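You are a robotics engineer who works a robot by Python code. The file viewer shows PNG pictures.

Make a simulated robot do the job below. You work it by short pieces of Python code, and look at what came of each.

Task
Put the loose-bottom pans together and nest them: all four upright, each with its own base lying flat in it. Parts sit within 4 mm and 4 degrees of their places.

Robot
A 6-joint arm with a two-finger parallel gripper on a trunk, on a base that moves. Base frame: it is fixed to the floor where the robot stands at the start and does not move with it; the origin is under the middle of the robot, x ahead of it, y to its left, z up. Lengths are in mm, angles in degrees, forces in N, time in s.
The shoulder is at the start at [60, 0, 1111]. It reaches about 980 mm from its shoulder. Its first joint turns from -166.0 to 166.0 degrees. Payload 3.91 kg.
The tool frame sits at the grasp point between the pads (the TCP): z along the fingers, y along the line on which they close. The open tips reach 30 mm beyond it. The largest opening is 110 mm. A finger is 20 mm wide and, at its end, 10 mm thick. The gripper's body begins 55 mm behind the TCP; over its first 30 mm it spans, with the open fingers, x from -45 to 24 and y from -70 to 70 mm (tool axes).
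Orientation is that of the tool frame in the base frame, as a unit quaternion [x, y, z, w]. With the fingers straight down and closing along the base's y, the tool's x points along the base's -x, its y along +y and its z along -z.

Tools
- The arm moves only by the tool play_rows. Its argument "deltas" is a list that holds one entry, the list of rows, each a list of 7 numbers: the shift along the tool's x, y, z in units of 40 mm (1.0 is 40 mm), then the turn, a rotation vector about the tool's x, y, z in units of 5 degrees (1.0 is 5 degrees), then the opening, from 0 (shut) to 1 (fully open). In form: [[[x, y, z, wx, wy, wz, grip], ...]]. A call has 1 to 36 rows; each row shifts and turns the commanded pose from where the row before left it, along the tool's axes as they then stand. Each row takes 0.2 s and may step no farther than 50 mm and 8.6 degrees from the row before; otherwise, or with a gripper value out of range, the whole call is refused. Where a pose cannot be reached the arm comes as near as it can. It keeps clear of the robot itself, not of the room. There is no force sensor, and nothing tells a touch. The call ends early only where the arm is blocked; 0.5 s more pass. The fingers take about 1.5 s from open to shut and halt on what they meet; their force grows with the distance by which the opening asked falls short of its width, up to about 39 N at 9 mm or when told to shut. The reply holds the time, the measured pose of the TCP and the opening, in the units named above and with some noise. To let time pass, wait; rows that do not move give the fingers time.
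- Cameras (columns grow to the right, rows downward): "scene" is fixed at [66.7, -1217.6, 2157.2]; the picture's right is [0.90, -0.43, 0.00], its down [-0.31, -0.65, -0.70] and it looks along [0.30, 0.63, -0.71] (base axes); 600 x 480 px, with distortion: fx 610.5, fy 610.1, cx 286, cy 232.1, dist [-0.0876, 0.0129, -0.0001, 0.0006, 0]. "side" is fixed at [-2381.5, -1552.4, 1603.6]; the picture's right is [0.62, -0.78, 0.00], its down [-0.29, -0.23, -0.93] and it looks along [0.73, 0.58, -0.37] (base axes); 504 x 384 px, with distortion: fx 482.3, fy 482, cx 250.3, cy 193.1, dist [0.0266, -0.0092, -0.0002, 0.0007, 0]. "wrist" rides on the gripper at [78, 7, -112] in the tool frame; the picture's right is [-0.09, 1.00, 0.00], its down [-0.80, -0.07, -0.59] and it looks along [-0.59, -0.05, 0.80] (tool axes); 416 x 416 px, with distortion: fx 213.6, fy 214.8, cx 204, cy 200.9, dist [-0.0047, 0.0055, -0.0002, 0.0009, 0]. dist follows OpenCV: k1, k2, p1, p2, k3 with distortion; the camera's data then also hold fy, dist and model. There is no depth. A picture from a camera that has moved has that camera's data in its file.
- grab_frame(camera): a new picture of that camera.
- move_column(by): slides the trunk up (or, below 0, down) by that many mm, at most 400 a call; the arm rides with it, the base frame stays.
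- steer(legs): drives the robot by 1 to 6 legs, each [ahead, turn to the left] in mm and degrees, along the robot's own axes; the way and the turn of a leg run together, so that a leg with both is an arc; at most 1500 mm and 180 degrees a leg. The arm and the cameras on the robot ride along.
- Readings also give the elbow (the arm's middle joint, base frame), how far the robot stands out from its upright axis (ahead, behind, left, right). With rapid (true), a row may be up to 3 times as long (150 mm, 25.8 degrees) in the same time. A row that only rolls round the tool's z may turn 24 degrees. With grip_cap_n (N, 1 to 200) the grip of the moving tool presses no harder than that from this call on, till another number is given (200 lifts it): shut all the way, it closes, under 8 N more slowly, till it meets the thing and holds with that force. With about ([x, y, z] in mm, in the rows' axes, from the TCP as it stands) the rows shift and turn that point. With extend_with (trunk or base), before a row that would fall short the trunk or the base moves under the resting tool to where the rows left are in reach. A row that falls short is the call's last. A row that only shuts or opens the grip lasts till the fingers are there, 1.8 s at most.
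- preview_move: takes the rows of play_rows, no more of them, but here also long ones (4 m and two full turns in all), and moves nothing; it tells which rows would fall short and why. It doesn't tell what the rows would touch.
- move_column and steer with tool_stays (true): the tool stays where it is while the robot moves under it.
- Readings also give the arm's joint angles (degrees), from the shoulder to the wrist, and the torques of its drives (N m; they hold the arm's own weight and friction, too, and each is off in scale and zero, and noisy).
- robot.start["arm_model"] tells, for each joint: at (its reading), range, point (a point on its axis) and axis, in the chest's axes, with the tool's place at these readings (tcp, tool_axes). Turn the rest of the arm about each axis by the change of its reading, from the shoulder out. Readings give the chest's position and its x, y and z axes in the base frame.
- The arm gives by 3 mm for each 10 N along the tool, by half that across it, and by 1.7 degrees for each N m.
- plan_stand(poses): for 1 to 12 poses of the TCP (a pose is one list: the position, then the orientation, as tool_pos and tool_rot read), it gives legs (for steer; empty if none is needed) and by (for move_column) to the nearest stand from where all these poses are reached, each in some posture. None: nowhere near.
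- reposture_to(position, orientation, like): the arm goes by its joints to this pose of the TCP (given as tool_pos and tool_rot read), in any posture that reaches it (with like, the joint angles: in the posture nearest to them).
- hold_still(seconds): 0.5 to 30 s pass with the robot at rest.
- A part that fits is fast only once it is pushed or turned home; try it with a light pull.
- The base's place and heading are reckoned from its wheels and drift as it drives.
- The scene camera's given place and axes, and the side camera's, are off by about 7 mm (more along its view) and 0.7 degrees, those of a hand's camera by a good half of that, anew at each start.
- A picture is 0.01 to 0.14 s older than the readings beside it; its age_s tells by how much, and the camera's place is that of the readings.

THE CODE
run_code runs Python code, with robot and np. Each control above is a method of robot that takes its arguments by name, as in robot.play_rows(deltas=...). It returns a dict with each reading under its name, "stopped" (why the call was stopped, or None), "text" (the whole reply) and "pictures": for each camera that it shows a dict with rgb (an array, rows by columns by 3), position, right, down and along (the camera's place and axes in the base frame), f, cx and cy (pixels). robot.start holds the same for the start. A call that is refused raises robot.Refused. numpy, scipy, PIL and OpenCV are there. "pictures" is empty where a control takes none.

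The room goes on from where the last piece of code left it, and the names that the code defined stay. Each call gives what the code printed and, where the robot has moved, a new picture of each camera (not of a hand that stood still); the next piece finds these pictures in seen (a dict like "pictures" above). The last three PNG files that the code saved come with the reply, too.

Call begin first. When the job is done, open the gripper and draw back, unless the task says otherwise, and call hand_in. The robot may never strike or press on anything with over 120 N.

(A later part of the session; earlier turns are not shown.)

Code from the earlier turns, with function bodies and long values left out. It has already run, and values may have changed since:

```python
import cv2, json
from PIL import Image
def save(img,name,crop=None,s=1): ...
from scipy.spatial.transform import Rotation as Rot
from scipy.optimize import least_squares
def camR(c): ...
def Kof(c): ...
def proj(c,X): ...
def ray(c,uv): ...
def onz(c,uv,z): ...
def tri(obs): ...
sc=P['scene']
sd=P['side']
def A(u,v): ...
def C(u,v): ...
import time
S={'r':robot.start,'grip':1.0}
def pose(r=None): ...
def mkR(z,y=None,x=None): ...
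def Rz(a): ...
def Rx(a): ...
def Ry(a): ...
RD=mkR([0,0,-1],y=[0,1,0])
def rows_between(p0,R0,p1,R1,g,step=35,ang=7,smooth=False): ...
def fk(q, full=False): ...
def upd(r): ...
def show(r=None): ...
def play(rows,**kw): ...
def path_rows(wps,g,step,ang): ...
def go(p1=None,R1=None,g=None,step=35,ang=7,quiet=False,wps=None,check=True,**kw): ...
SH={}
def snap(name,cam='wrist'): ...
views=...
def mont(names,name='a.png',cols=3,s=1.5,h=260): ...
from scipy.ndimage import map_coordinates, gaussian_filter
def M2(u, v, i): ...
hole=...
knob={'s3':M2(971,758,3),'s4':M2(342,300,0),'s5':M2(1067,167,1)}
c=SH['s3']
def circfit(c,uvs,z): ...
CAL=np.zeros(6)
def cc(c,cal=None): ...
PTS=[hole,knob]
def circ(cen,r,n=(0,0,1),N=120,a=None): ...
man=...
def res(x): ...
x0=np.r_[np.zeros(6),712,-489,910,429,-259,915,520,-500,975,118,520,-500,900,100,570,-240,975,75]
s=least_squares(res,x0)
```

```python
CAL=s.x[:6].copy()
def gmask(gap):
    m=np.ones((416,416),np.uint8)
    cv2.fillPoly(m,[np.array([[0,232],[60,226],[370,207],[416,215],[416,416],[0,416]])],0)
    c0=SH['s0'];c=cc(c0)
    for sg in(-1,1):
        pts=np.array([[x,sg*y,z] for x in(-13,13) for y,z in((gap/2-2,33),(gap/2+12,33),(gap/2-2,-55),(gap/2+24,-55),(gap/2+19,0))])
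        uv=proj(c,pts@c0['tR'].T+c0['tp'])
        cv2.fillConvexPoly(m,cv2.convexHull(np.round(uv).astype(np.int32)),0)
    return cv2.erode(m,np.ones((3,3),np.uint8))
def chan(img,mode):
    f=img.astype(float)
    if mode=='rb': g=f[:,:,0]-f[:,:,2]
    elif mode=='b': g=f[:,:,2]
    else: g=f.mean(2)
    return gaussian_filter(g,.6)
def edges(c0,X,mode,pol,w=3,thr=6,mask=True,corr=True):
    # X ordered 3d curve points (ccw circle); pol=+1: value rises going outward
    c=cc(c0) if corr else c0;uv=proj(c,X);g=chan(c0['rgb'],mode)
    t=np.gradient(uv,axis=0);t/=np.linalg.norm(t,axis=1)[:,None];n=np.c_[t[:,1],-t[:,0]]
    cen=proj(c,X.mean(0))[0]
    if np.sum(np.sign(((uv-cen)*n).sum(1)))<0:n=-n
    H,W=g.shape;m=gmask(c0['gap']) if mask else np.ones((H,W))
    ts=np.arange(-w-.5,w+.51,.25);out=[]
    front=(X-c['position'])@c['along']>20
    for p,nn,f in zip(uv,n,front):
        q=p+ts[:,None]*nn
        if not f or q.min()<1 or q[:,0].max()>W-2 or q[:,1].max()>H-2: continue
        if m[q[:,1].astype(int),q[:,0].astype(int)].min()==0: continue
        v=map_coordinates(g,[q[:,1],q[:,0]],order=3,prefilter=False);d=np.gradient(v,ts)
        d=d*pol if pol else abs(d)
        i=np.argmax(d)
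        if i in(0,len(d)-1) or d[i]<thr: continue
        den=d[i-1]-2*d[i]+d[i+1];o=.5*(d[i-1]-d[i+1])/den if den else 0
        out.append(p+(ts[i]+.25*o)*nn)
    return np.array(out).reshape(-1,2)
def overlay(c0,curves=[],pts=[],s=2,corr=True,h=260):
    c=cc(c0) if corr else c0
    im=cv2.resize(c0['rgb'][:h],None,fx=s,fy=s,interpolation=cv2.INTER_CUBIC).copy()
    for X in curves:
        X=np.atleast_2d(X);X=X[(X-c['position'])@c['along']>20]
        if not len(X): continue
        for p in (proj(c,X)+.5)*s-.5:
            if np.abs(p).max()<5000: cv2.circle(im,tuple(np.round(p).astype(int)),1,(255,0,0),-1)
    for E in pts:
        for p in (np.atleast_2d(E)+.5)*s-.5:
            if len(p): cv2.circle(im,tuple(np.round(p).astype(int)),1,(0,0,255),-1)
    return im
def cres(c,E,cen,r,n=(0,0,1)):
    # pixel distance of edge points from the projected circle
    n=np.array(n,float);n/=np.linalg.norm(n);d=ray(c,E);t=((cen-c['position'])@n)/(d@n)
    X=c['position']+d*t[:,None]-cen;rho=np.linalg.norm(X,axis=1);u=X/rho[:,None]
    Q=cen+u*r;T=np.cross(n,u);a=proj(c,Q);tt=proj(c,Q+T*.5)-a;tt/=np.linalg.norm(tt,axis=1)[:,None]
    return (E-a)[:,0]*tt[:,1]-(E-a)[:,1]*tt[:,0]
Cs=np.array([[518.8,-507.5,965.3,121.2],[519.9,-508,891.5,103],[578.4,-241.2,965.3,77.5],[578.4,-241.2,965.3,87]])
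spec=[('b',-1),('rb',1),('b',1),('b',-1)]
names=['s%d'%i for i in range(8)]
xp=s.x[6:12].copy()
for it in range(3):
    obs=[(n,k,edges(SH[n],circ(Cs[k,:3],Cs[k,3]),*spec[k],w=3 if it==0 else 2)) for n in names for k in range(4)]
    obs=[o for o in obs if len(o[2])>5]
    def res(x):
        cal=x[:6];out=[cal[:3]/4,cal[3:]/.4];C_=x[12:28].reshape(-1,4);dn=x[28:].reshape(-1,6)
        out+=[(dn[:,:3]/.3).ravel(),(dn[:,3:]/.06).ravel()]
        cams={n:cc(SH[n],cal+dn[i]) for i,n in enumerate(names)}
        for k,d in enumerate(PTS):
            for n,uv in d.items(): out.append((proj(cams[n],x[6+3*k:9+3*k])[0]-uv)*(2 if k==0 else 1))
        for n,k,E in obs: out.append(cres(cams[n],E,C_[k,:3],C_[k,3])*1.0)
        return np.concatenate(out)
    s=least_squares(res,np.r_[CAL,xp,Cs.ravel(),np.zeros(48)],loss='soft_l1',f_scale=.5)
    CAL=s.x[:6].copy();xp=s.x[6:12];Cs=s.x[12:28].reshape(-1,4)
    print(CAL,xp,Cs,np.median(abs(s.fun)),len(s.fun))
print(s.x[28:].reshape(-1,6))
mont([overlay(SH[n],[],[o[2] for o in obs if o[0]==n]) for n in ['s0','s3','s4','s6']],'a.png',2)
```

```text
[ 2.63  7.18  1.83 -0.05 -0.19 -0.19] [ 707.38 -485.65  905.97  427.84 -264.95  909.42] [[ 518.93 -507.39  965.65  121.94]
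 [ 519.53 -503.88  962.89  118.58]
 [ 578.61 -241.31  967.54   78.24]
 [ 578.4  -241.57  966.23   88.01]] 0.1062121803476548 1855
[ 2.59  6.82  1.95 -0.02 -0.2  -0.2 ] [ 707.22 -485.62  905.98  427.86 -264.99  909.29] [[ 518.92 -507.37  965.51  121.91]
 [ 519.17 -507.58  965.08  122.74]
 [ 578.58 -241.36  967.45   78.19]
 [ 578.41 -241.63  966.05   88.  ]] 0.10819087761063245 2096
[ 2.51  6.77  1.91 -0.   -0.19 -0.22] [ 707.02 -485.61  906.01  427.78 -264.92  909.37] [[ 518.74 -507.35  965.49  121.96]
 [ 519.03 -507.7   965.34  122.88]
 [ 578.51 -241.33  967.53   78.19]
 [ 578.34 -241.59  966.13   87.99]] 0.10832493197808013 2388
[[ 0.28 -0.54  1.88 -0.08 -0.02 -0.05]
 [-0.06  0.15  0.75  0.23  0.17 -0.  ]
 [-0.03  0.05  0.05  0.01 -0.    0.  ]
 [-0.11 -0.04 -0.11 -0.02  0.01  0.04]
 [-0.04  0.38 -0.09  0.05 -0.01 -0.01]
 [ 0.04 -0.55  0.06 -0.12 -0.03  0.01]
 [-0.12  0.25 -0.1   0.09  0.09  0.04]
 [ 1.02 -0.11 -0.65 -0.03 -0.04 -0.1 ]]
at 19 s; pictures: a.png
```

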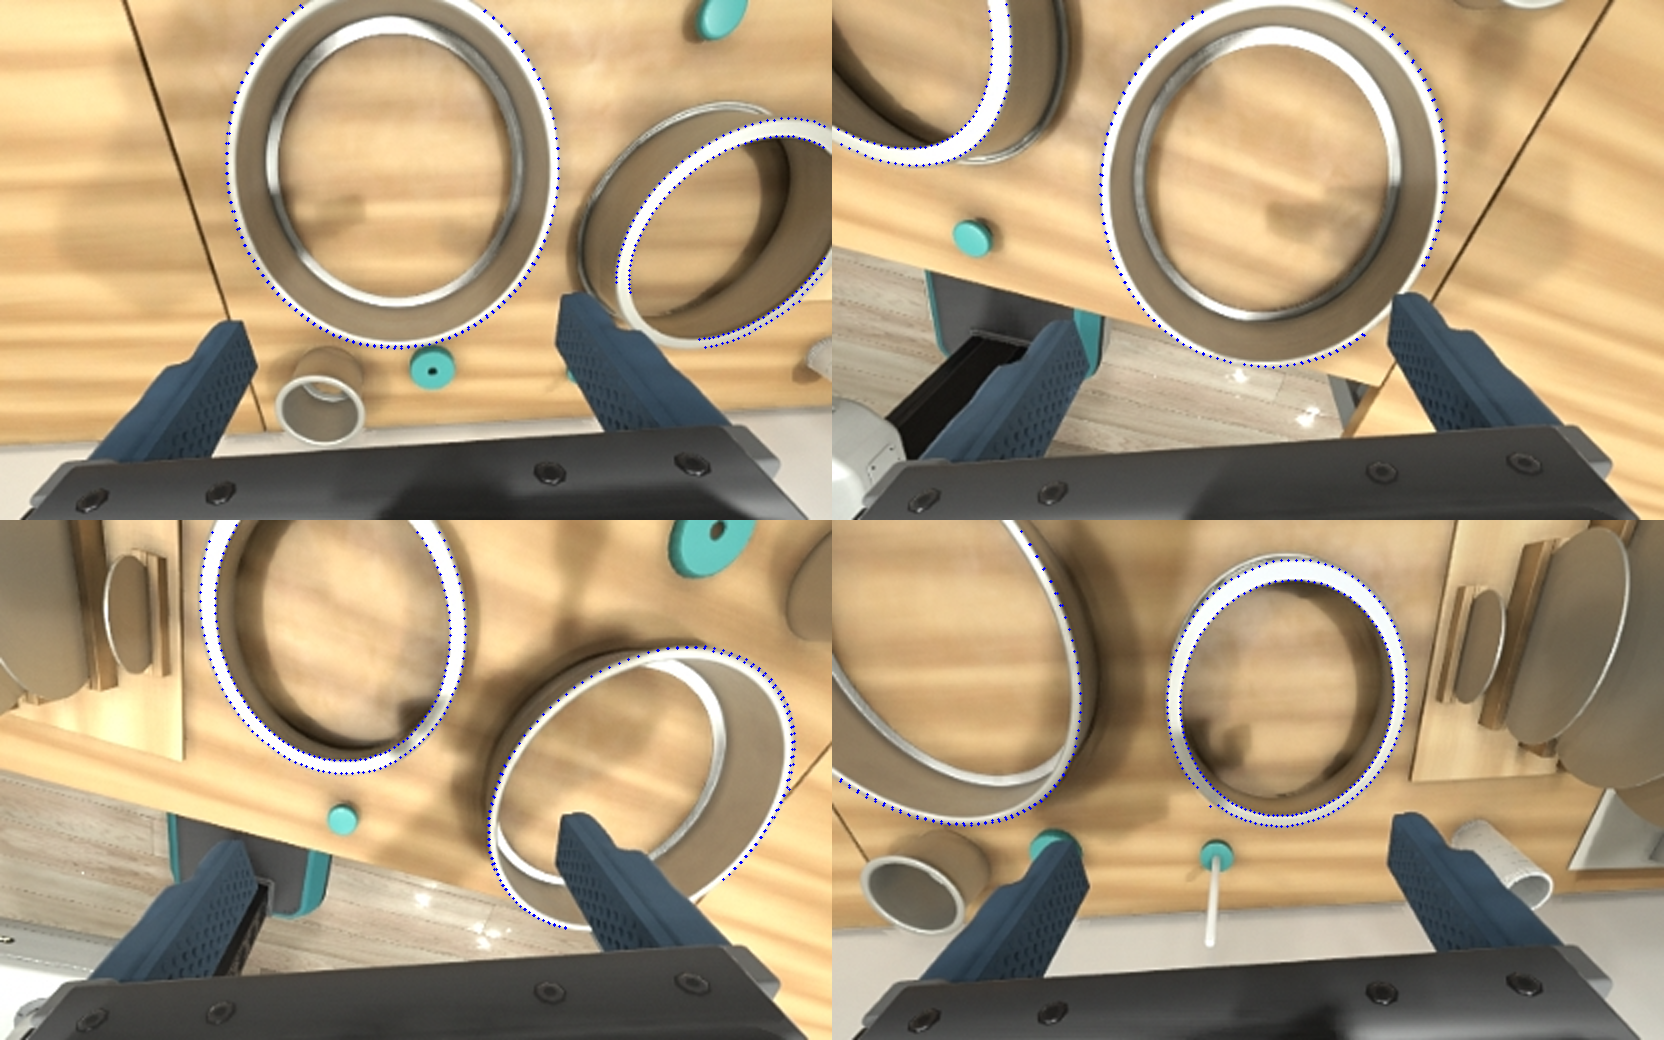

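```python
for i in range(6):
    r=upd(robot.hold_still(seconds=.5)); c=snap('t')
    p,R=fk(r['joint angles'])
    print(r['tool_pos'],r['tool_rot'],r['chest position'],p+r['chest position'],c['position'],c['along']*100)
print(S['cp'])
c0=SH['s7']
tips=np.array([[x,y,z] for x in(-10,10) for y in(-55,55,-65,65) for z in (30,)])
im=overlay(c0,[tips@c0['tR'].T+c0['tp']],s=4,h=416)
Image.fromarray(im[520:1000]).save('a.png')
```

```text
[541.5, -401.0, 1180.5] [-0.641, 0.767, 0.001, 0.0] [-0.7, -0.7, 1110.7] [ 540.47 -400.47 1180.02] [ 522.6 -476.1 1290.8] [ 15.21  57.44 -80.43]
[541.4, -401.0, 1180.6] [-0.641, 0.767, 0.001, 0.0] [-0.7, -0.6, 1110.7] [ 540.47 -400.37 1180.02] [ 522.5 -476.  1290.9] [ 15.24  57.43 -80.43]
[541.5, -401.0, 1180.6] [-0.641, 0.767, 0.001, 0.0] [-0.7, -0.6, 1110.7] [ 540.47 -400.37 1180.02] [ 522.5 -476.  1290.9] [ 15.24  57.43 -80.43]
[541.5, -401.0, 1180.6] [-0.641, 0.767, 0.001, 0.0] [-0.7, -0.6, 1110.7] [ 540.47 -400.37 1180.02] [ 522.5 -476.  1290.8] [ 15.23  57.43 -80.43]
[541.5, -401.0, 1180.6] [-0.641, 0.767, 0.001, 0.0] [-0.7, -0.6, 1110.7] [ 540.47 -400.37 1180.02] [ 522.5 -476.  1290.8] [ 15.24  57.43 -80.43]
[541.5, -401.0, 1180.6] [-0.641, 0.767, 0.001, 0.0] [-0.7, -0.6, 1110.7] [ 540.47 -400.37 1180.02] [ 522.5 -476.  1290.8] [ 15.24  57.43 -80.43]
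[ 540. -400. 1180.]
at 22 s; pictures: scene, wrist, side, a.png
```

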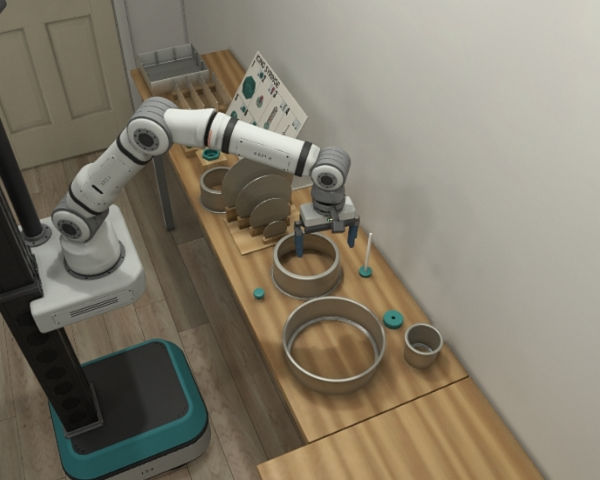

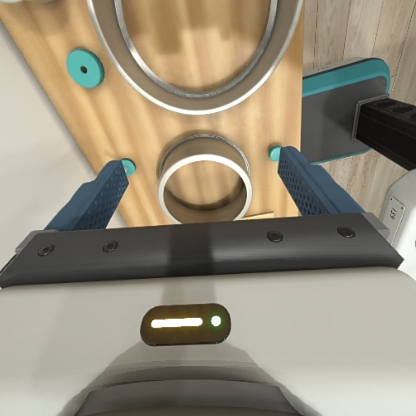

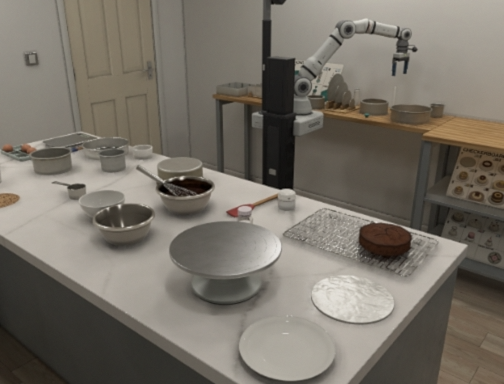

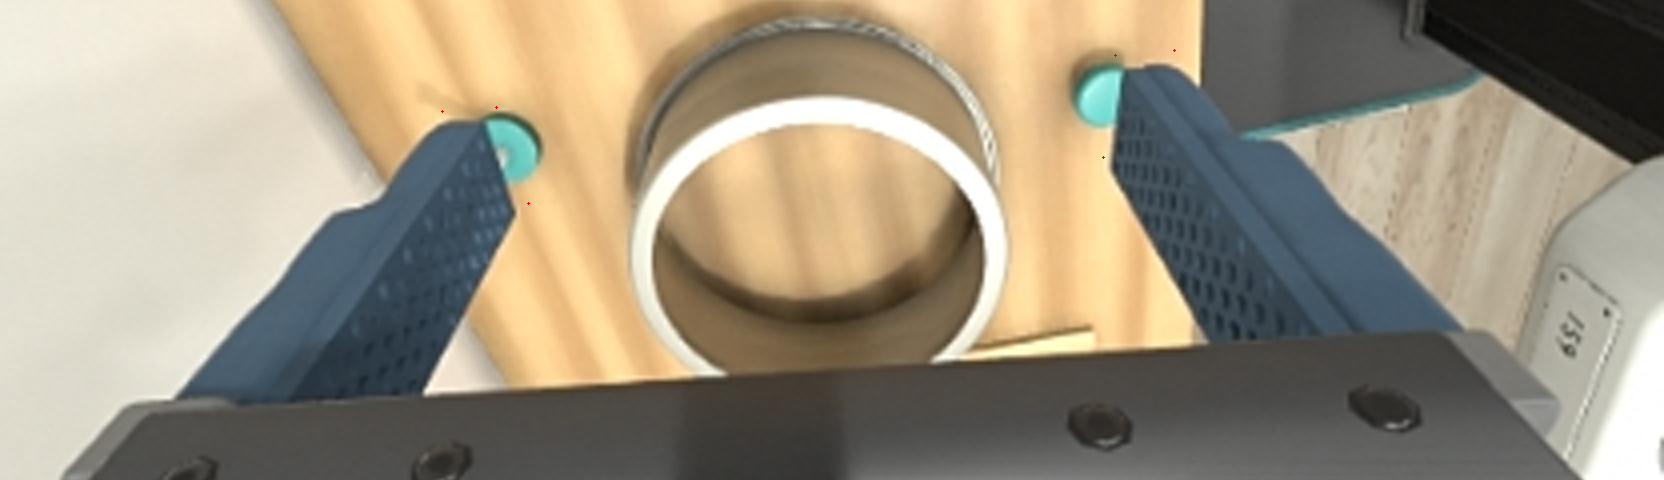

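```python
def B(u,v): return np.array([120+u/4-0.375,30+v/4-0.375])
print('sign',tri([(sc,B(750,348)),(sd,C(381,148))]))
print('base top',tri([(sc,A(370,85)),(sd,C(347,203))]))
def look(n,p=None,R=None,**kw):
    if p is not None or R is not None: go(p,R,quiet=True,**kw)
    upd(robot.hold_still(seconds=.5)); c=snap(n); 
    print(n,c['tp'],c['tp']-S['cp'],'cam in tool',c['tR'].T@(c['position']-c['tp']),S['r']['joint angles'])
    return c
look('u0',[540,-330,1230],Rx(-25)@Rz(80)@RD)
look('u1',[520,-400,1200],Ry(20)@RD)
look('u2',[440,-420,1130],Ry(-20)@RD)
look('u3',[470,-250,1250],RD)
look('u4',[520,-30,1290],RD)
mont(['u0','u1','u2','u3'],'a.png',2,2)
save(SH['u4']['rgb'][:260],'b.png',s=3)
```

```text
sign (array([ 734.32,   72.48, 1165.65]), [array([-3.3, -5.4]), array([1.7, 1.9])])
base top (array([ 574.74,   27.01, 1126.45]), [array([-3.1, -4.9]), array([1.6, 1.7])])
u0 [ 540.9 -329.4 1230.3] [0.9 0.6 0.3] cam in tool [  77.63    7.63 -111.36] [26.9, 19.7, 0.0, 85.1, -24.2, 65.3, -98.7]
u1 [ 521.8 -400.7 1200.3] [ 1.8 -0.7  0.3] cam in tool [  76.98    6.5  -111.3 ] [37.0, 41.5, 0.0, 53.1, -12.0, 101.2, -37.8]
u2 [ 440.6 -421.  1130.7] [ 0.6 -1.   0.7] cam in tool [  77.23    8.   -109.81] [53.4, 21.3, 0.0, 97.6, 20.4, 50.6, -65.1]
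u3 [ 469.1 -249.4 1250.3] [-0.9  0.6  0.3] cam in tool [  77.71    6.24 -110.9 ] [31.4, 10.5, 0.0, 91.8, 0.0, 77.7, -31.2]
u4 [ 518.5  -29.9 1287.6] [-1.5  0.1 -2.4] cam in tool [  77.72    8.44 -111.9 ] [3.6, 7.2, 0.0, 90.2, 0.0, 82.6, -3.4]
at 34 s; pictures: scene, wrist, side, a.png, b.png
```

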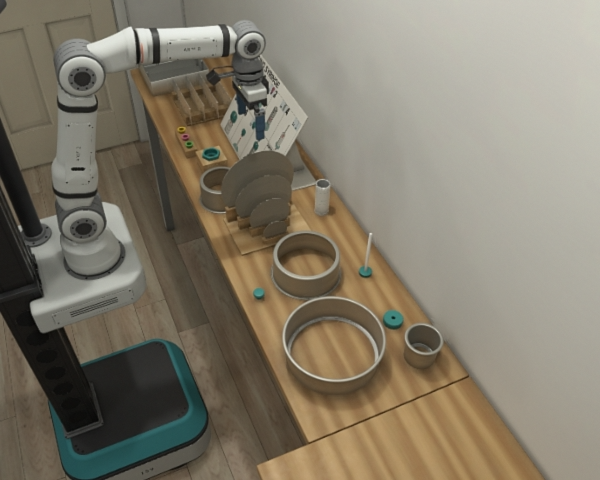

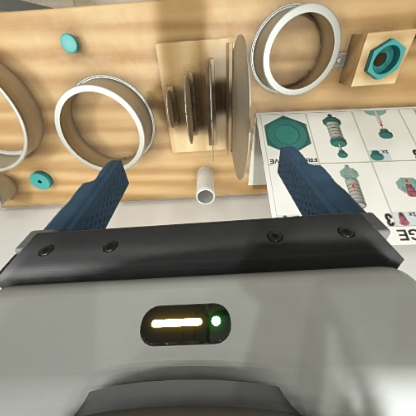

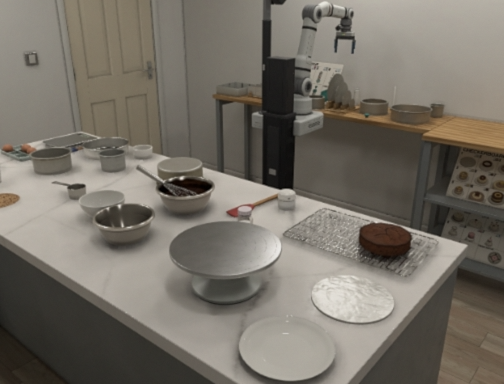

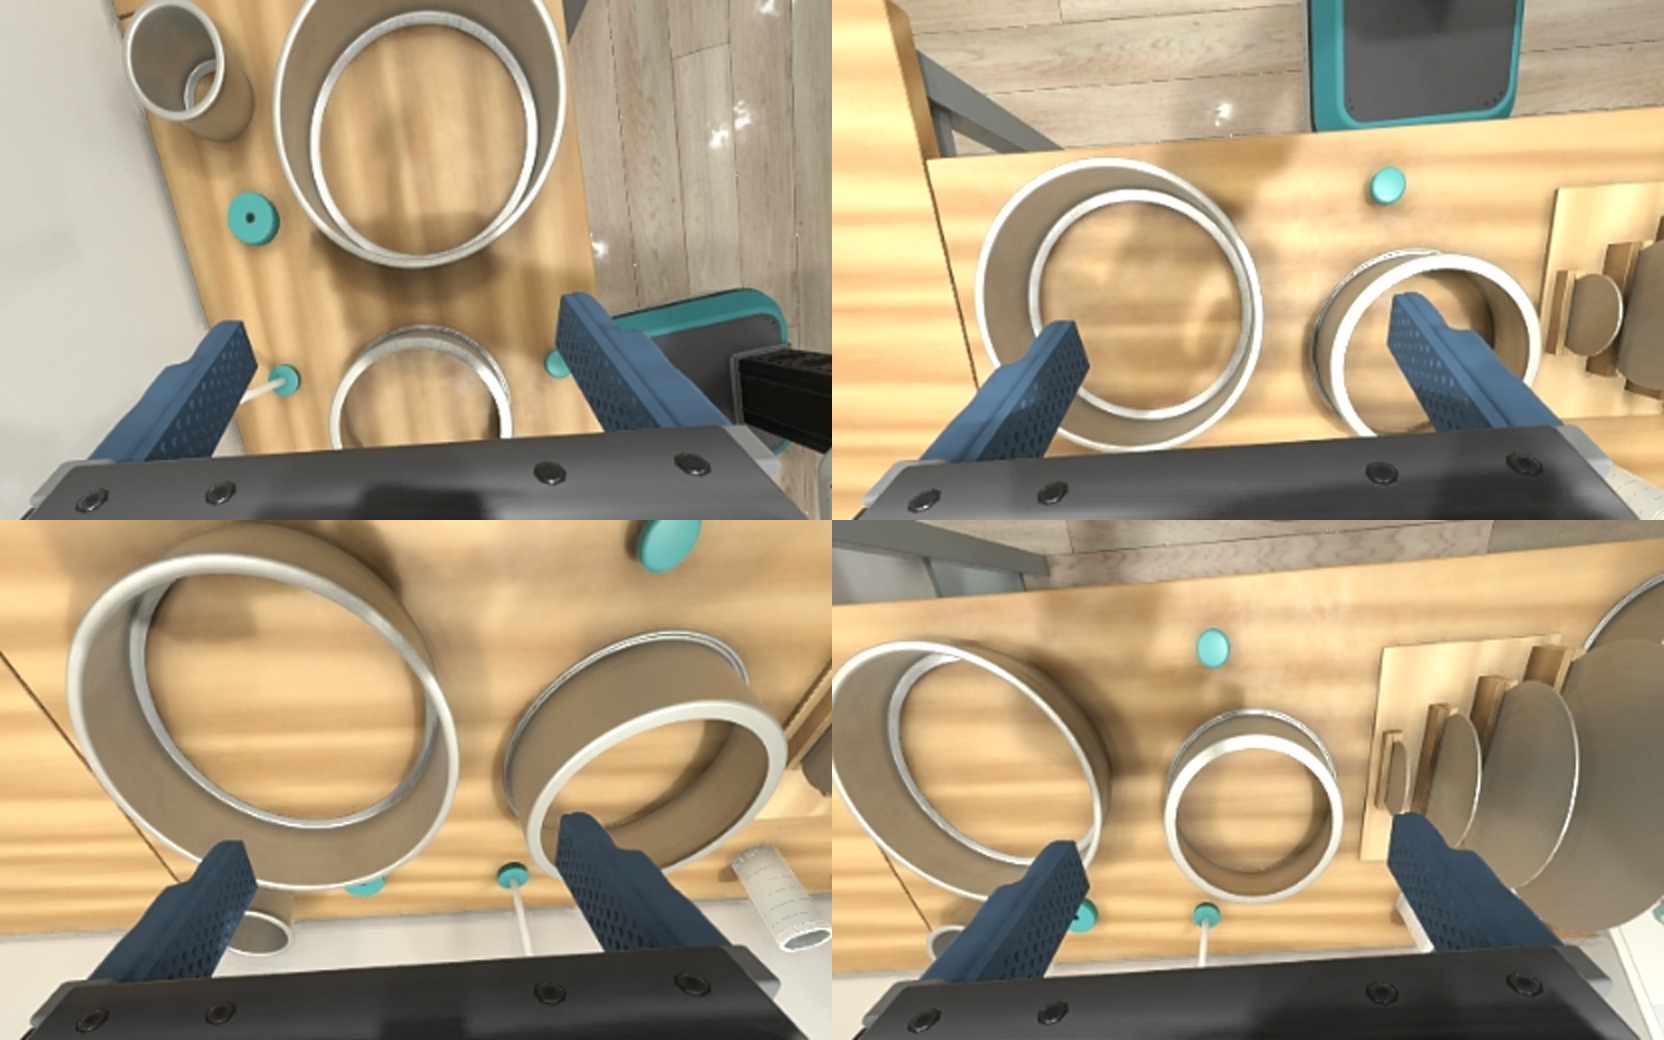

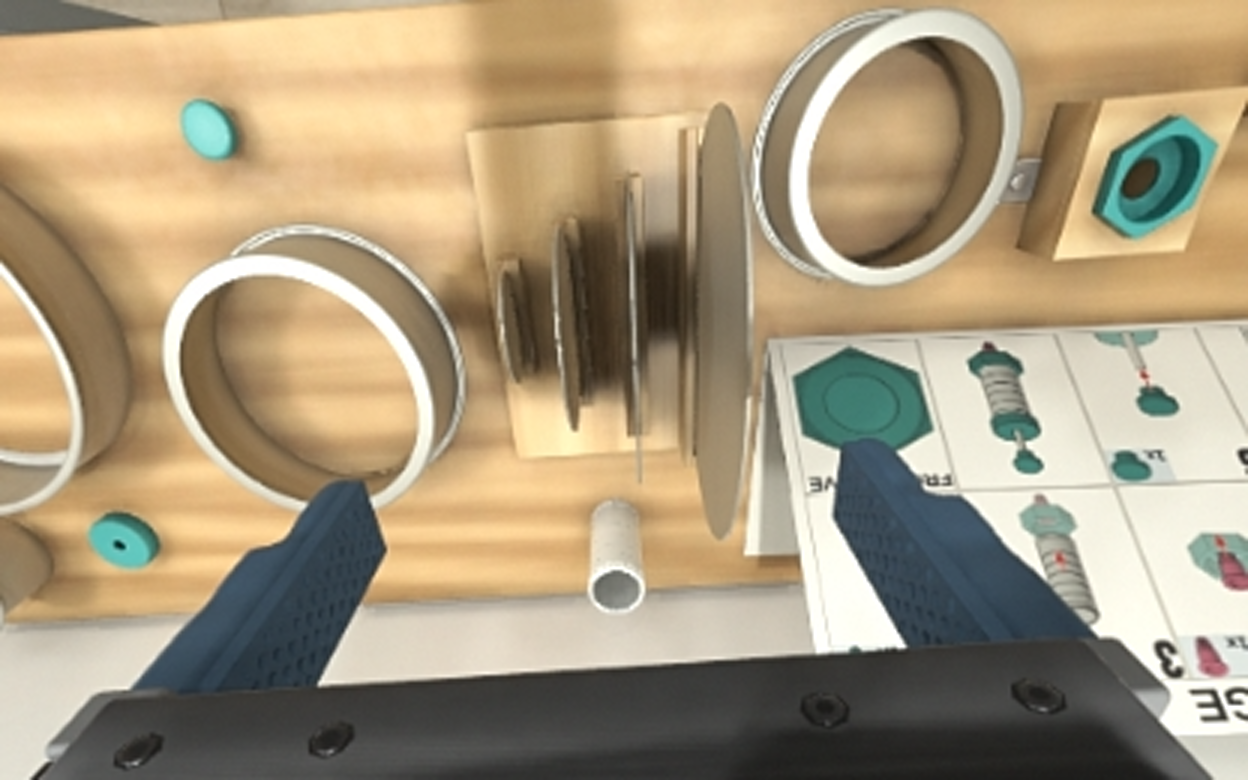

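```python
def look(n,p=None,R=None,**kw):
    if p is not None or R is not None: go(p,R,quiet=True,**kw)
    r=upd(robot.hold_still(seconds=.5)); c=snap(n); c['cp']=S['cp'].copy();c['cR']=S['cR'].copy();c['q']=r['joint angles'];c['chest']=np.array(r['chest position'])
    pf=fk(c['q'])[0]+c['chest']
    print(n,c['tp'],'tp-cp',c['tp']-S['cp'],'cam-cp',S['cR'].T@(c['position']-S['cp']),'cam-fk',fk(c['q'])[1].T@(c['position']-pf),c['q'])
    return c
look('v0',[500,140,1230],RD)
look('v1',[500,90,1230],Rz(-90)@RD)
look('v2',[540,-20,1250],Rz(-160)@RD)
look('v3',[540,-100,1250],Rz(0)@RD)
look('v4',[560,-110,1220],Rz(90)@RD)
look('v5',[560,-230,1150],Rx(20)@Rz(90)@RD)
mont(['v0','v1','v2','v3'],'a.png',2,2)
mont(['v4','v5'],'b.png',1,3)
```

```text
v0 [ 500.1  141.9 1230.2] tp-cp [0.1 1.9 0.2] cam-cp [  77.7    8.8 -111.7] cam-fk [  77.45    8.5  -111.36] [-17.7, 8.5, 0.0, 97.5, 0.0, 74.1, 17.9]
v1 [ 499.4   91.6 1229.7] tp-cp [-0.6  1.6 -0.3] cam-cp [  77.9    7.9 -111.6] cam-fk [  78.5     7.55 -112.03] [-11.5, 6.9, 0.0, 99.6, 0.1, 73.8, 101.3]
v2 [ 542.1  -19.4 1249.6] tp-cp [ 2.1  0.6 -0.4] cam-cp [  80.63    7.11 -110.6 ] cam-fk [  79.58    6.99 -111.82] [2.3, 11.0, 0.0, 91.3, -0.2, 78.1, 157.5]
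v3 [ 541.6  -99.8 1250.7] tp-cp [1.6 0.2 0.7] cam-cp [  75.4    5.6 -111.9] cam-fk [  75.75    7.84 -111.69] [11.9, 12.3, 0.0, 89.5, 0.1, 78.4, -12.2]
v4 [ 559.7 -110.4 1219.4] tp-cp [-0.3 -0.4 -0.6] cam-cp [  79.5    5.5 -111.4] cam-fk [  78.57    5.66 -111.5 ] [12.4, 15.9, 0.0, 89.3, -0.2, 74.9, -102.5]
v5 [ 557.1 -231.9 1148.3] tp-cp [-2.9 -1.9 -1.7] cam-cp [  80.63    8.   -110.33] cam-fk [  78.14    5.4  -111.78] [31.2, 28.6, 0.0, 83.4, 17.3, 79.2, -126.5]
at 53 s; pictures: scene, wrist, side, a.png, b.png
```

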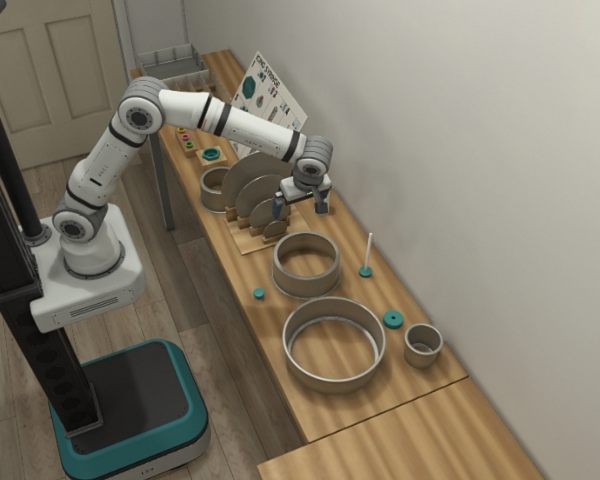

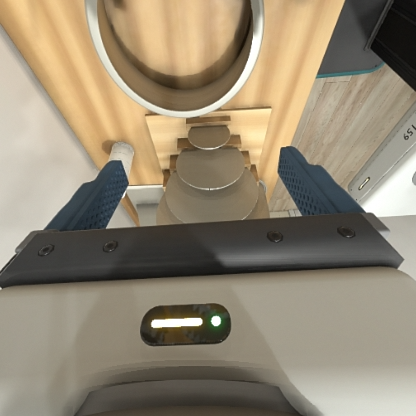

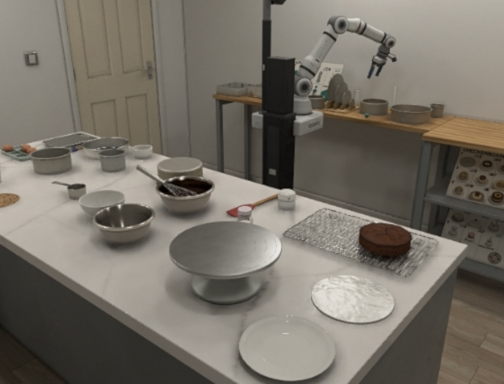

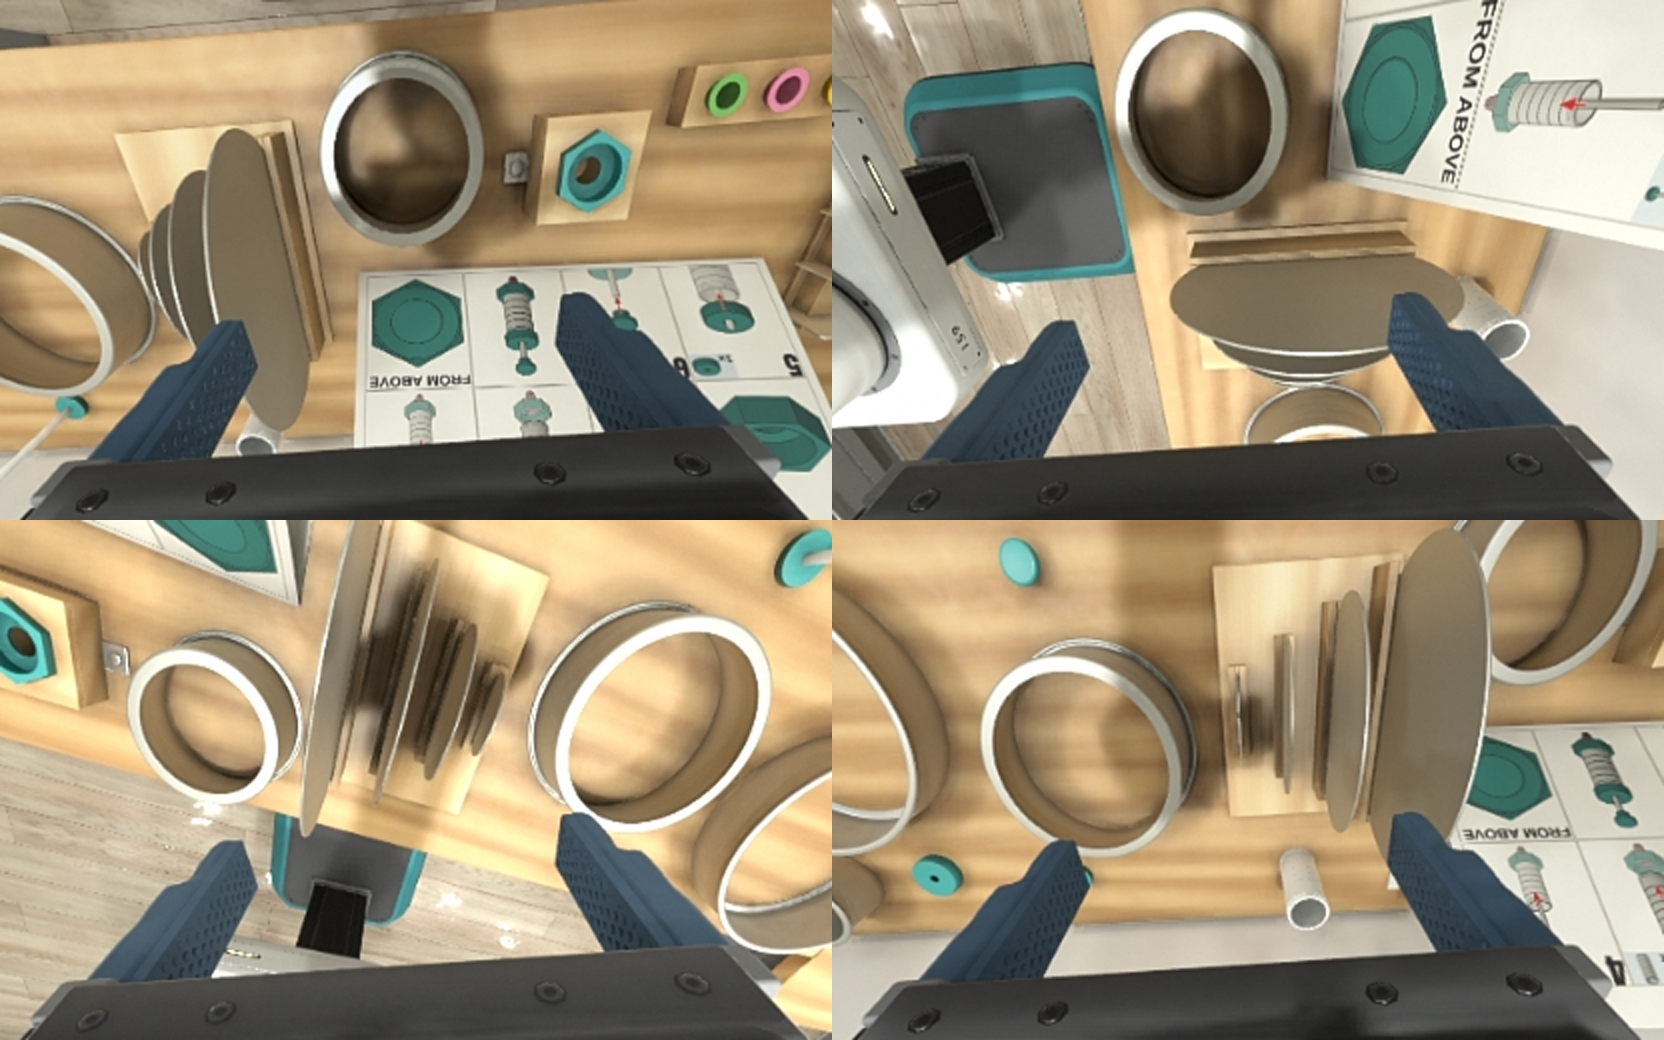

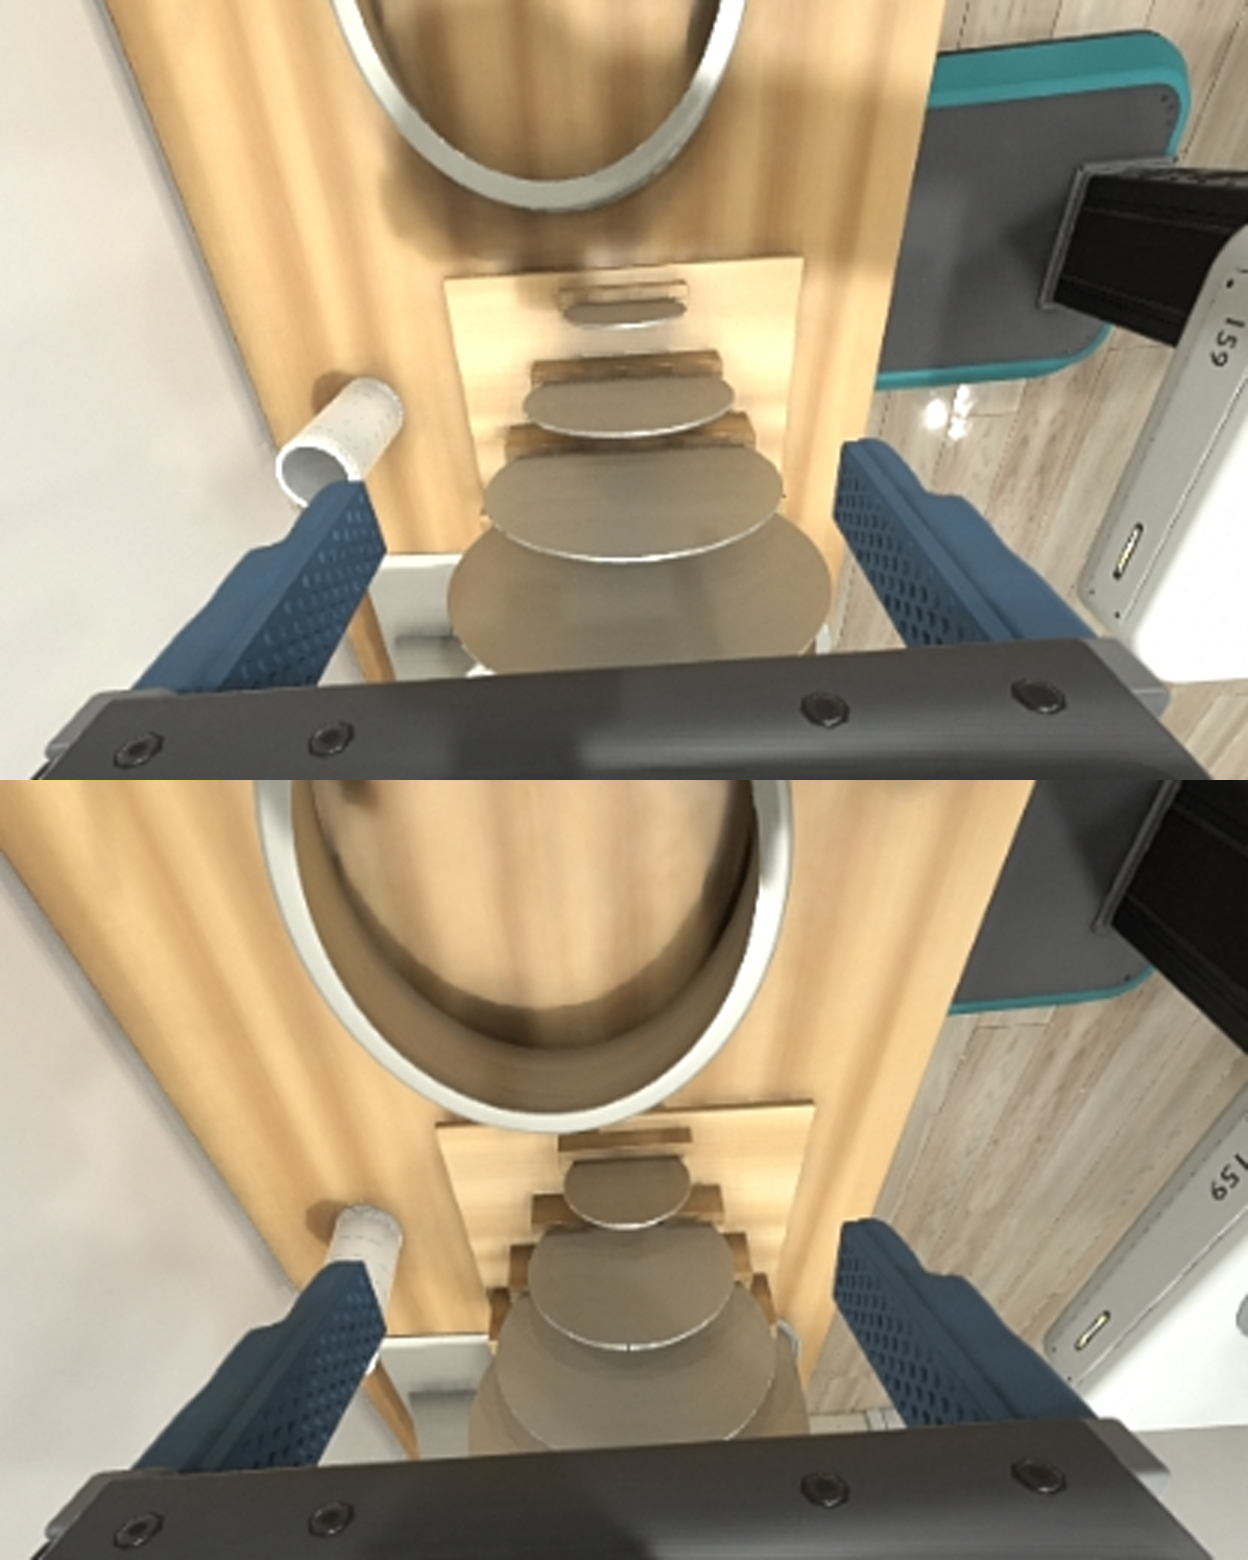

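```python
def holeuv(n,X):
    uv=proj(cc(SH[n]),X)[0];im=SH[n]['rgb'][:,:,1].astype(float)
    for it in range(2):
        u0,v0=np.round(uv).astype(int);r=4
        ys,xs=np.mgrid[max(0,v0-r):v0+r+1,u0-r:u0+r+1];w=np.clip(np.percentile(im[ys,xs],70)-30-im[ys,xs],0,None)
        uv=np.array([(w*xs).sum(),(w*ys).sum()])/w.sum()
    return uv
for n in['u0','u4','v3']: hole[n]=holeuv(n,xp[:3])
print(circfit(cc(SH['v0']),[M2(*a,0) for a in[(335,160),(403,78),(470,155),(405,233)]],967),circfit(cc(SH['v2']),[M2(*a,2) for a in[(141,710),(200,665),(265,735),(215,792)]],967))
print(circfit(cc(SH['s0']),[M2(*a,0) for a in[(275,410),(320,376),(366,412),(322,446)]],965),circfit(cc(SH['u0']),[M2(*a,0) for a in[(124,55),(170,0),(224,68),(182,122)]],965))
ftool=np.array([[10,-55,30],[-10,-55,30],[10,55,30],[-10,55,30.]]);fuv=np.array([[486,642],[515,732],[1125,588],[1113,685]])/4-.375
C0=np.array([77.8,7.1,-111.3])
Rct=np.mean([camR(SH[n])@SH[n]['tR'] for n in SH],axis=0)
ct=dict(SH['s0']);ct['position']=np.mean([SH[n]['tR'].T@(SH[n]['position']-SH[n]['tp']) for n in SH],axis=0);ct['right'],ct['down'],ct['along']=Rct
print(ct['position'])
```

```text
(array([477.07, 143.39]), np.float64(52.33481149404569)) (array([477.44, 141.37]), np.float64(52.01801423103621))
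(array([ 711.59, -605.24]), np.float64(46.43395179422719)) (array([ 708.72, -599.46]), np.float64(45.143166376856236))
[  77.93    6.75 -111.15]
at 53 s; pictures: none, as the robot has not moved
```

```python
names=['s%d'%i for i in range(8)]+['u%d'%i for i in range(5)]+['v%d'%i for i in range(6)]
lab=['R1 rim out','R1 rim in','R2 top in','R2 top out','R3 top in','R3 top out','R4 rim out','R4 rim in']
Cs=np.array([[518.8,-507.4,965.5,122],[518.8,-507.4,965.5,116],[578.5,-241.3,967.5,78.2],[578.4,-241.5,966.3,88],[477.2,142.4,967,52],[477.2,142.4,966.3,62],[710,-602,967,44],[710,-602,967,38]])
spec=[('b',-1),('b',1),('b',1),('b',-1),('b',1),('b',-1),('b',-1),('b',1)]
vis={0:['s0','s1','s2','s3','s4','s5','s6','s7','u0','u1','u2','u3'],2:['s0','s1','s3','s4','s5','s6','s7','u0','u1','u2','u3','u4','v2','v3','v4','v5'],4:['u4','v0','v1','v2'],6:['s0','s1','s6','u0']}
from scipy.sparse import lil_matrix
for it in range(3):
    obs=[(n,k,edges(SH[n],circ(Cs[k,:3],Cs[k,3],N=70),*spec[k],w=3 if it==0 else 2,thr=10)) for k in range(8) for n in vis[k//2*2]]
    obs=[o for o in obs if len(o[2])>5]
    def res(x):
        cal=x[:6];out=[cal[:3]/4,cal[3:]/.4];C_=x[12:44].reshape(-1,4);dn=x[44:].reshape(-1,6)
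        out+=[(dn[:,:3]/.7).ravel(),(dn[:,3:]/.1).ravel()]
        out.append((proj(cc(ct,cal),ftool)-fuv).ravel()*1.)
        cams={n:cc(SH[n],cal+dn[i]) for i,n in enumerate(names)}
        for k,d in enumerate(PTS):
            for n,uv in d.items(): out.append((proj(cams[n],x[6+3*k:9+3*k])[0]-uv)*(2 if k==0 else 1))
        for n,k,E in obs:
            e=cres(cams[n],E,C_[k,:3],C_[k,3]);out.append(.6*e/np.sqrt(1+(e/.7)**2)**.8)
        return np.concatenate(out)
    t0=time.time()
    s=least_squares(res,np.r_[CAL,xp,Cs.ravel(),np.zeros(6*len(names))],max_nfev=8)
    CAL=s.x[:6].copy();xp=s.x[6:12];Cs=s.x[12:44].reshape(-1,4)
    print(CAL,xp,time.time()-t0)
for l,c_ in zip(lab,Cs):print(l,c_)
DN=dict(zip(names,s.x[44:].reshape(-1,6)))
for n in names:print(n,DN[n])
print(proj(cc(ct),ftool)-fuv)
```

```text
[ 1.8   4.37  6.68 -0.1  -0.36  0.02] [ 706.27 -484.3   903.17  427.58 -266.26  905.93] 22.610857248306274
[ 1.8   4.37  6.73 -0.11 -0.36  0.02] [ 706.28 -484.33  903.06  427.57 -266.26  905.85] 24.53385353088379
[ 1.8   4.37  6.73 -0.11 -0.36  0.02] [ 706.28 -484.33  903.05  427.56 -266.26  905.84] 27.4830904006958
R1 rim out [ 519.3  -506.98  962.    121.25]
R1 rim in [ 519.17 -507.17  961.62  115.78]
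R2 top in [ 577.42 -242.11  964.     77.72]
R2 top out [ 577.22 -242.18  962.3    87.65]
R3 top in [477.18 141.16 965.62  52.14]
R3 top out [477.38 140.68 964.93  61.94]
R4 rim out [ 709.16 -602.9   960.77   44.99]
R4 rim in [ 709.98 -603.3   960.81   38.89]
s0 [ 0.61 -0.33  1.38 -0.   -0.06 -0.04]
s1 [-0.01  0.76  0.68  0.13  0.03 -0.03]
s2 [ 0.28  0.07 -0.04  0.   -0.05 -0.  ]
s3 [-0.03 -0.19 -0.17 -0.03  0.01  0.  ]
s4 [ 0.34  0.66  0.28  0.11 -0.03 -0.06]
s5 [-0.21 -0.39  0.06 -0.04  0.    0.03]
s6 [-0.46  0.14 -0.25  0.01  0.04  0.06]
s7 [ 1.   -0.19 -0.45 -0.04 -0.08 -0.1 ]
u0 [-0.28  0.06 -0.25 -0.01  0.06  0.01]
u1 [ 0.3  -0.25 -0.1  -0.04 -0.04 -0.  ]
u2 [-0.02 -0.13 -0.86 -0.03  0.02  0.02]
u3 [ 0.29  0.4  -0.17  0.06 -0.02  0.  ]
u4 [-0.07 -0.04 -0.19 -0.01 -0.03  0.08]
v0 [-0.45  0.18  0.1   0.03  0.05  0.03]
v1 [ 0.3  -0.31 -0.04 -0.04 -0.03 -0.03]
v2 [ 0.05 -0.22 -0.34 -0.05 -0.    0.02]
v3 [ 0.11 -0.48 -0.18 -0.07 -0.03 -0.01]
v4 [-0.19  0.19  0.07  0.02  0.02  0.02]
v5 [ 0.03 -0.39 -0.18 -0.05 -0.   -0.01]
[[-0.11 -0.93]
 [ 0.89  0.91]
 [-1.26 -0.44]
 [-1.68  1.43]]
at 53 s; pictures: none, as the robot has not moved
```

```python
def T3(u,v,o=0): return np.array([u/3-1/3,(v-o)/3-1/3])
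def cam(n): return cc(SH[n],CAL+DN.get(n,np.zeros(6)))
dobs={
1:{'v4':[T3(448,600),T3(831,590)],'u4':[T3(*a) for a in[(722,102),(751,300),(720,539)]],'v3':[M2(*a,3) for a in[(1452,529),(1488,670)]],'v0':[M2(*a,0) for a in[(233,128),(205,250),(278,430),(307,370)]],'v1':[M2(*a,1) for a in[(1170,298),(1320,355),(1463,292)]],'v2':[M2(*a,2) for a in[(305,836),(318,680)]]},
2:{'v4':[T3(*a) for a in[(485,497),(783,485),(635,560)]],'v5':[T3(*a,780) for a in[(497,1360),(775,1345)]],'u4':[T3(*a) for a in[(632,330),(641,482)]],'v3':[M2(*a,3) for a in[(1352,590),(1370,720),(1342,831)]],'u3':[M2(*a,3) for a in[(1578,760),(1535,682)]]},
3:{'v4':[T3(*a) for a in[(524,405),(734,396),(630,436)]],'v5':[T3(*a,780) for a in[(529,1280),(734,1270),(630,1348)]],'u4':[T3(*a) for a in[(556,310),(575,430)]],'v3':[M2(1293,720,3)],'u3':[M2(*a,3) for a in[(1480,780),(1460,714)]]},
4:{'v4':[T3(*a) for a in[(564,315),(686,310),(625,327)]],'v5':[T3(*a,780) for a in[(564,1185),(690,1180),(628,1226)]],'u4':[T3(501,320)],'v3':[M2(1240,712,3)],'s4':[M2(*a,0) for a in[(105,90),(128,34),(137,153)]],'s6':[M2(*a,2) for a in[(671,635),(655,589),(636,703)]]}}
def pdist(c,X,E):
    uv=proj(c,X);E=np.atleast_2d(E);d=((E[:,None]-uv[None])**2).sum(2);i=d.argmin(1)
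    t=uv[(i+1)%len(uv)]-uv[i-1];t/=np.linalg.norm(t,axis=1)[:,None];e=E-uv[i]
    return np.sqrt(d.min(1))*0+(e[:,0]*t[:,1]-e[:,1]*t[:,0])
DISC={}
for k,x0 in {1:[560,40,1010,115],2:[560,-15,980,85],3:[560,-65,955,58],4:[560,-110,935,38]}.items():
    f=lambda x:np.concatenate([pdist(cam(n),circ(x[:3],x[3],[x[4],1,x[5]],N=720),E) for n,E in dobs[k].items()]+[[x[4]*5,x[5]*5]])
    s=least_squares(f,x0+[0,0],loss='soft_l1');DISC[k]=s.x;print(k,s.x[:4],np.degrees(s.x[4:]),s.fun)
mont([overlay(SH[n],[circ(x[:3],x[3],[x[4],1,x[5]],N=60) for x in DISC.values()]) for n in ['u3','v3','v4','v5']],'a.png',2)
# table corner, rack corners
print('rack corner near-right',tri([(cam('v4'),T3(803,258)),(cam('u4'),T3(467,131)),(cam('v3'),M2(1214,567,3)),(cam('u3'),M2(1384,647,3)),(cam('s4'),M2(184,239,0))]))
print('rack corner far-right',tri([(cam('v4'),T3(444,279)),(cam('s6'),M2(581,780,2)),(cam('v2'),M2(549,575,2))]))
print('table corner',tri([(cam('u1'),M2(927,159,1)),(cam('s3'),M2(1380,905,3))]))
for n,uv in[('u1',M2(1100,148,1)),('u1',M2(1650,108,1)),('u3',M2(840,604,3)),('u3',M2(1650,538,3)),('v0',M2(20,55,0)),('v0',M2(650,4,0)),('s4',M2(20,257,0)),('s4',M2(480,371,0))]:
    print(n,onz(cam(n),uv,888))
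```

```text
1 [ 554.11   29.58 1008.12  111.53] [ 1.67 -0.79] [-0.05 -0.14  0.29  0.54  0.02 -0.8  -0.09 -0.37  0.13  0.66  0.16 -0.07 -0.62 -0.41  0.34 -0.03  0.15 -0.07]
2 [553.13 -14.83 982.24  86.11] [0.84 0.07] [ 0.38  0.25 -0.95 -0.26  0.88 -0.35  0.14 -0.29  0.79 -0.04  0.2  -0.42  0.07  0.01]
3 [551.73 -57.28 957.03  60.71] [1.22 0.21] [ 0.12 -0.08 -0.36 -0.16  0.15 -0.05 -0.11 -0.13  0.18  0.27 -0.08  0.11  0.02]
4 [550.76 -96.92 931.83  35.76] [2.09 1.02] [ 0.01  0.16 -0.44 -0.2   0.03 -0.27  0.03  0.05  0.11  0.17 -0.14  0.37 -0.01 -0.05  0.18  0.09]
rack corner near-right (array([ 441.2 , -110.28,  890.63]), [array([-0.9,  0.3]), array([0.1, 0. ]), array([-0.4, -0.5]), array([-0.4, -0.1]), array([-0.5,  0.4])])
rack corner far-right (array([ 659.58, -115.76,  894.17]), [array([0.1, 1.5]), array([-1.1,  0.4]), array([-0. ,  0.9])])
table corner (array([ 363.11, -693.77,  876.57]), [array([-0., -0.]), array([-0., -0.])])
u1 [[ 371.26 -522.8   888.  ]]
u1 [[383.52 -38.21 888.  ]]
u3 [[ 367.9  -590.57  888.  ]]
u3 [[386.55 100.17 888.  ]]
v0 [[ 383.53 -164.03  888.  ]]
v0 [[396.65 342.56 888.  ]]
s4 [[382.04  43.87 888.  ]]
s4 [[ 375.08 -435.27  888.  ]]
at 53 s; pictures: a.png
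```

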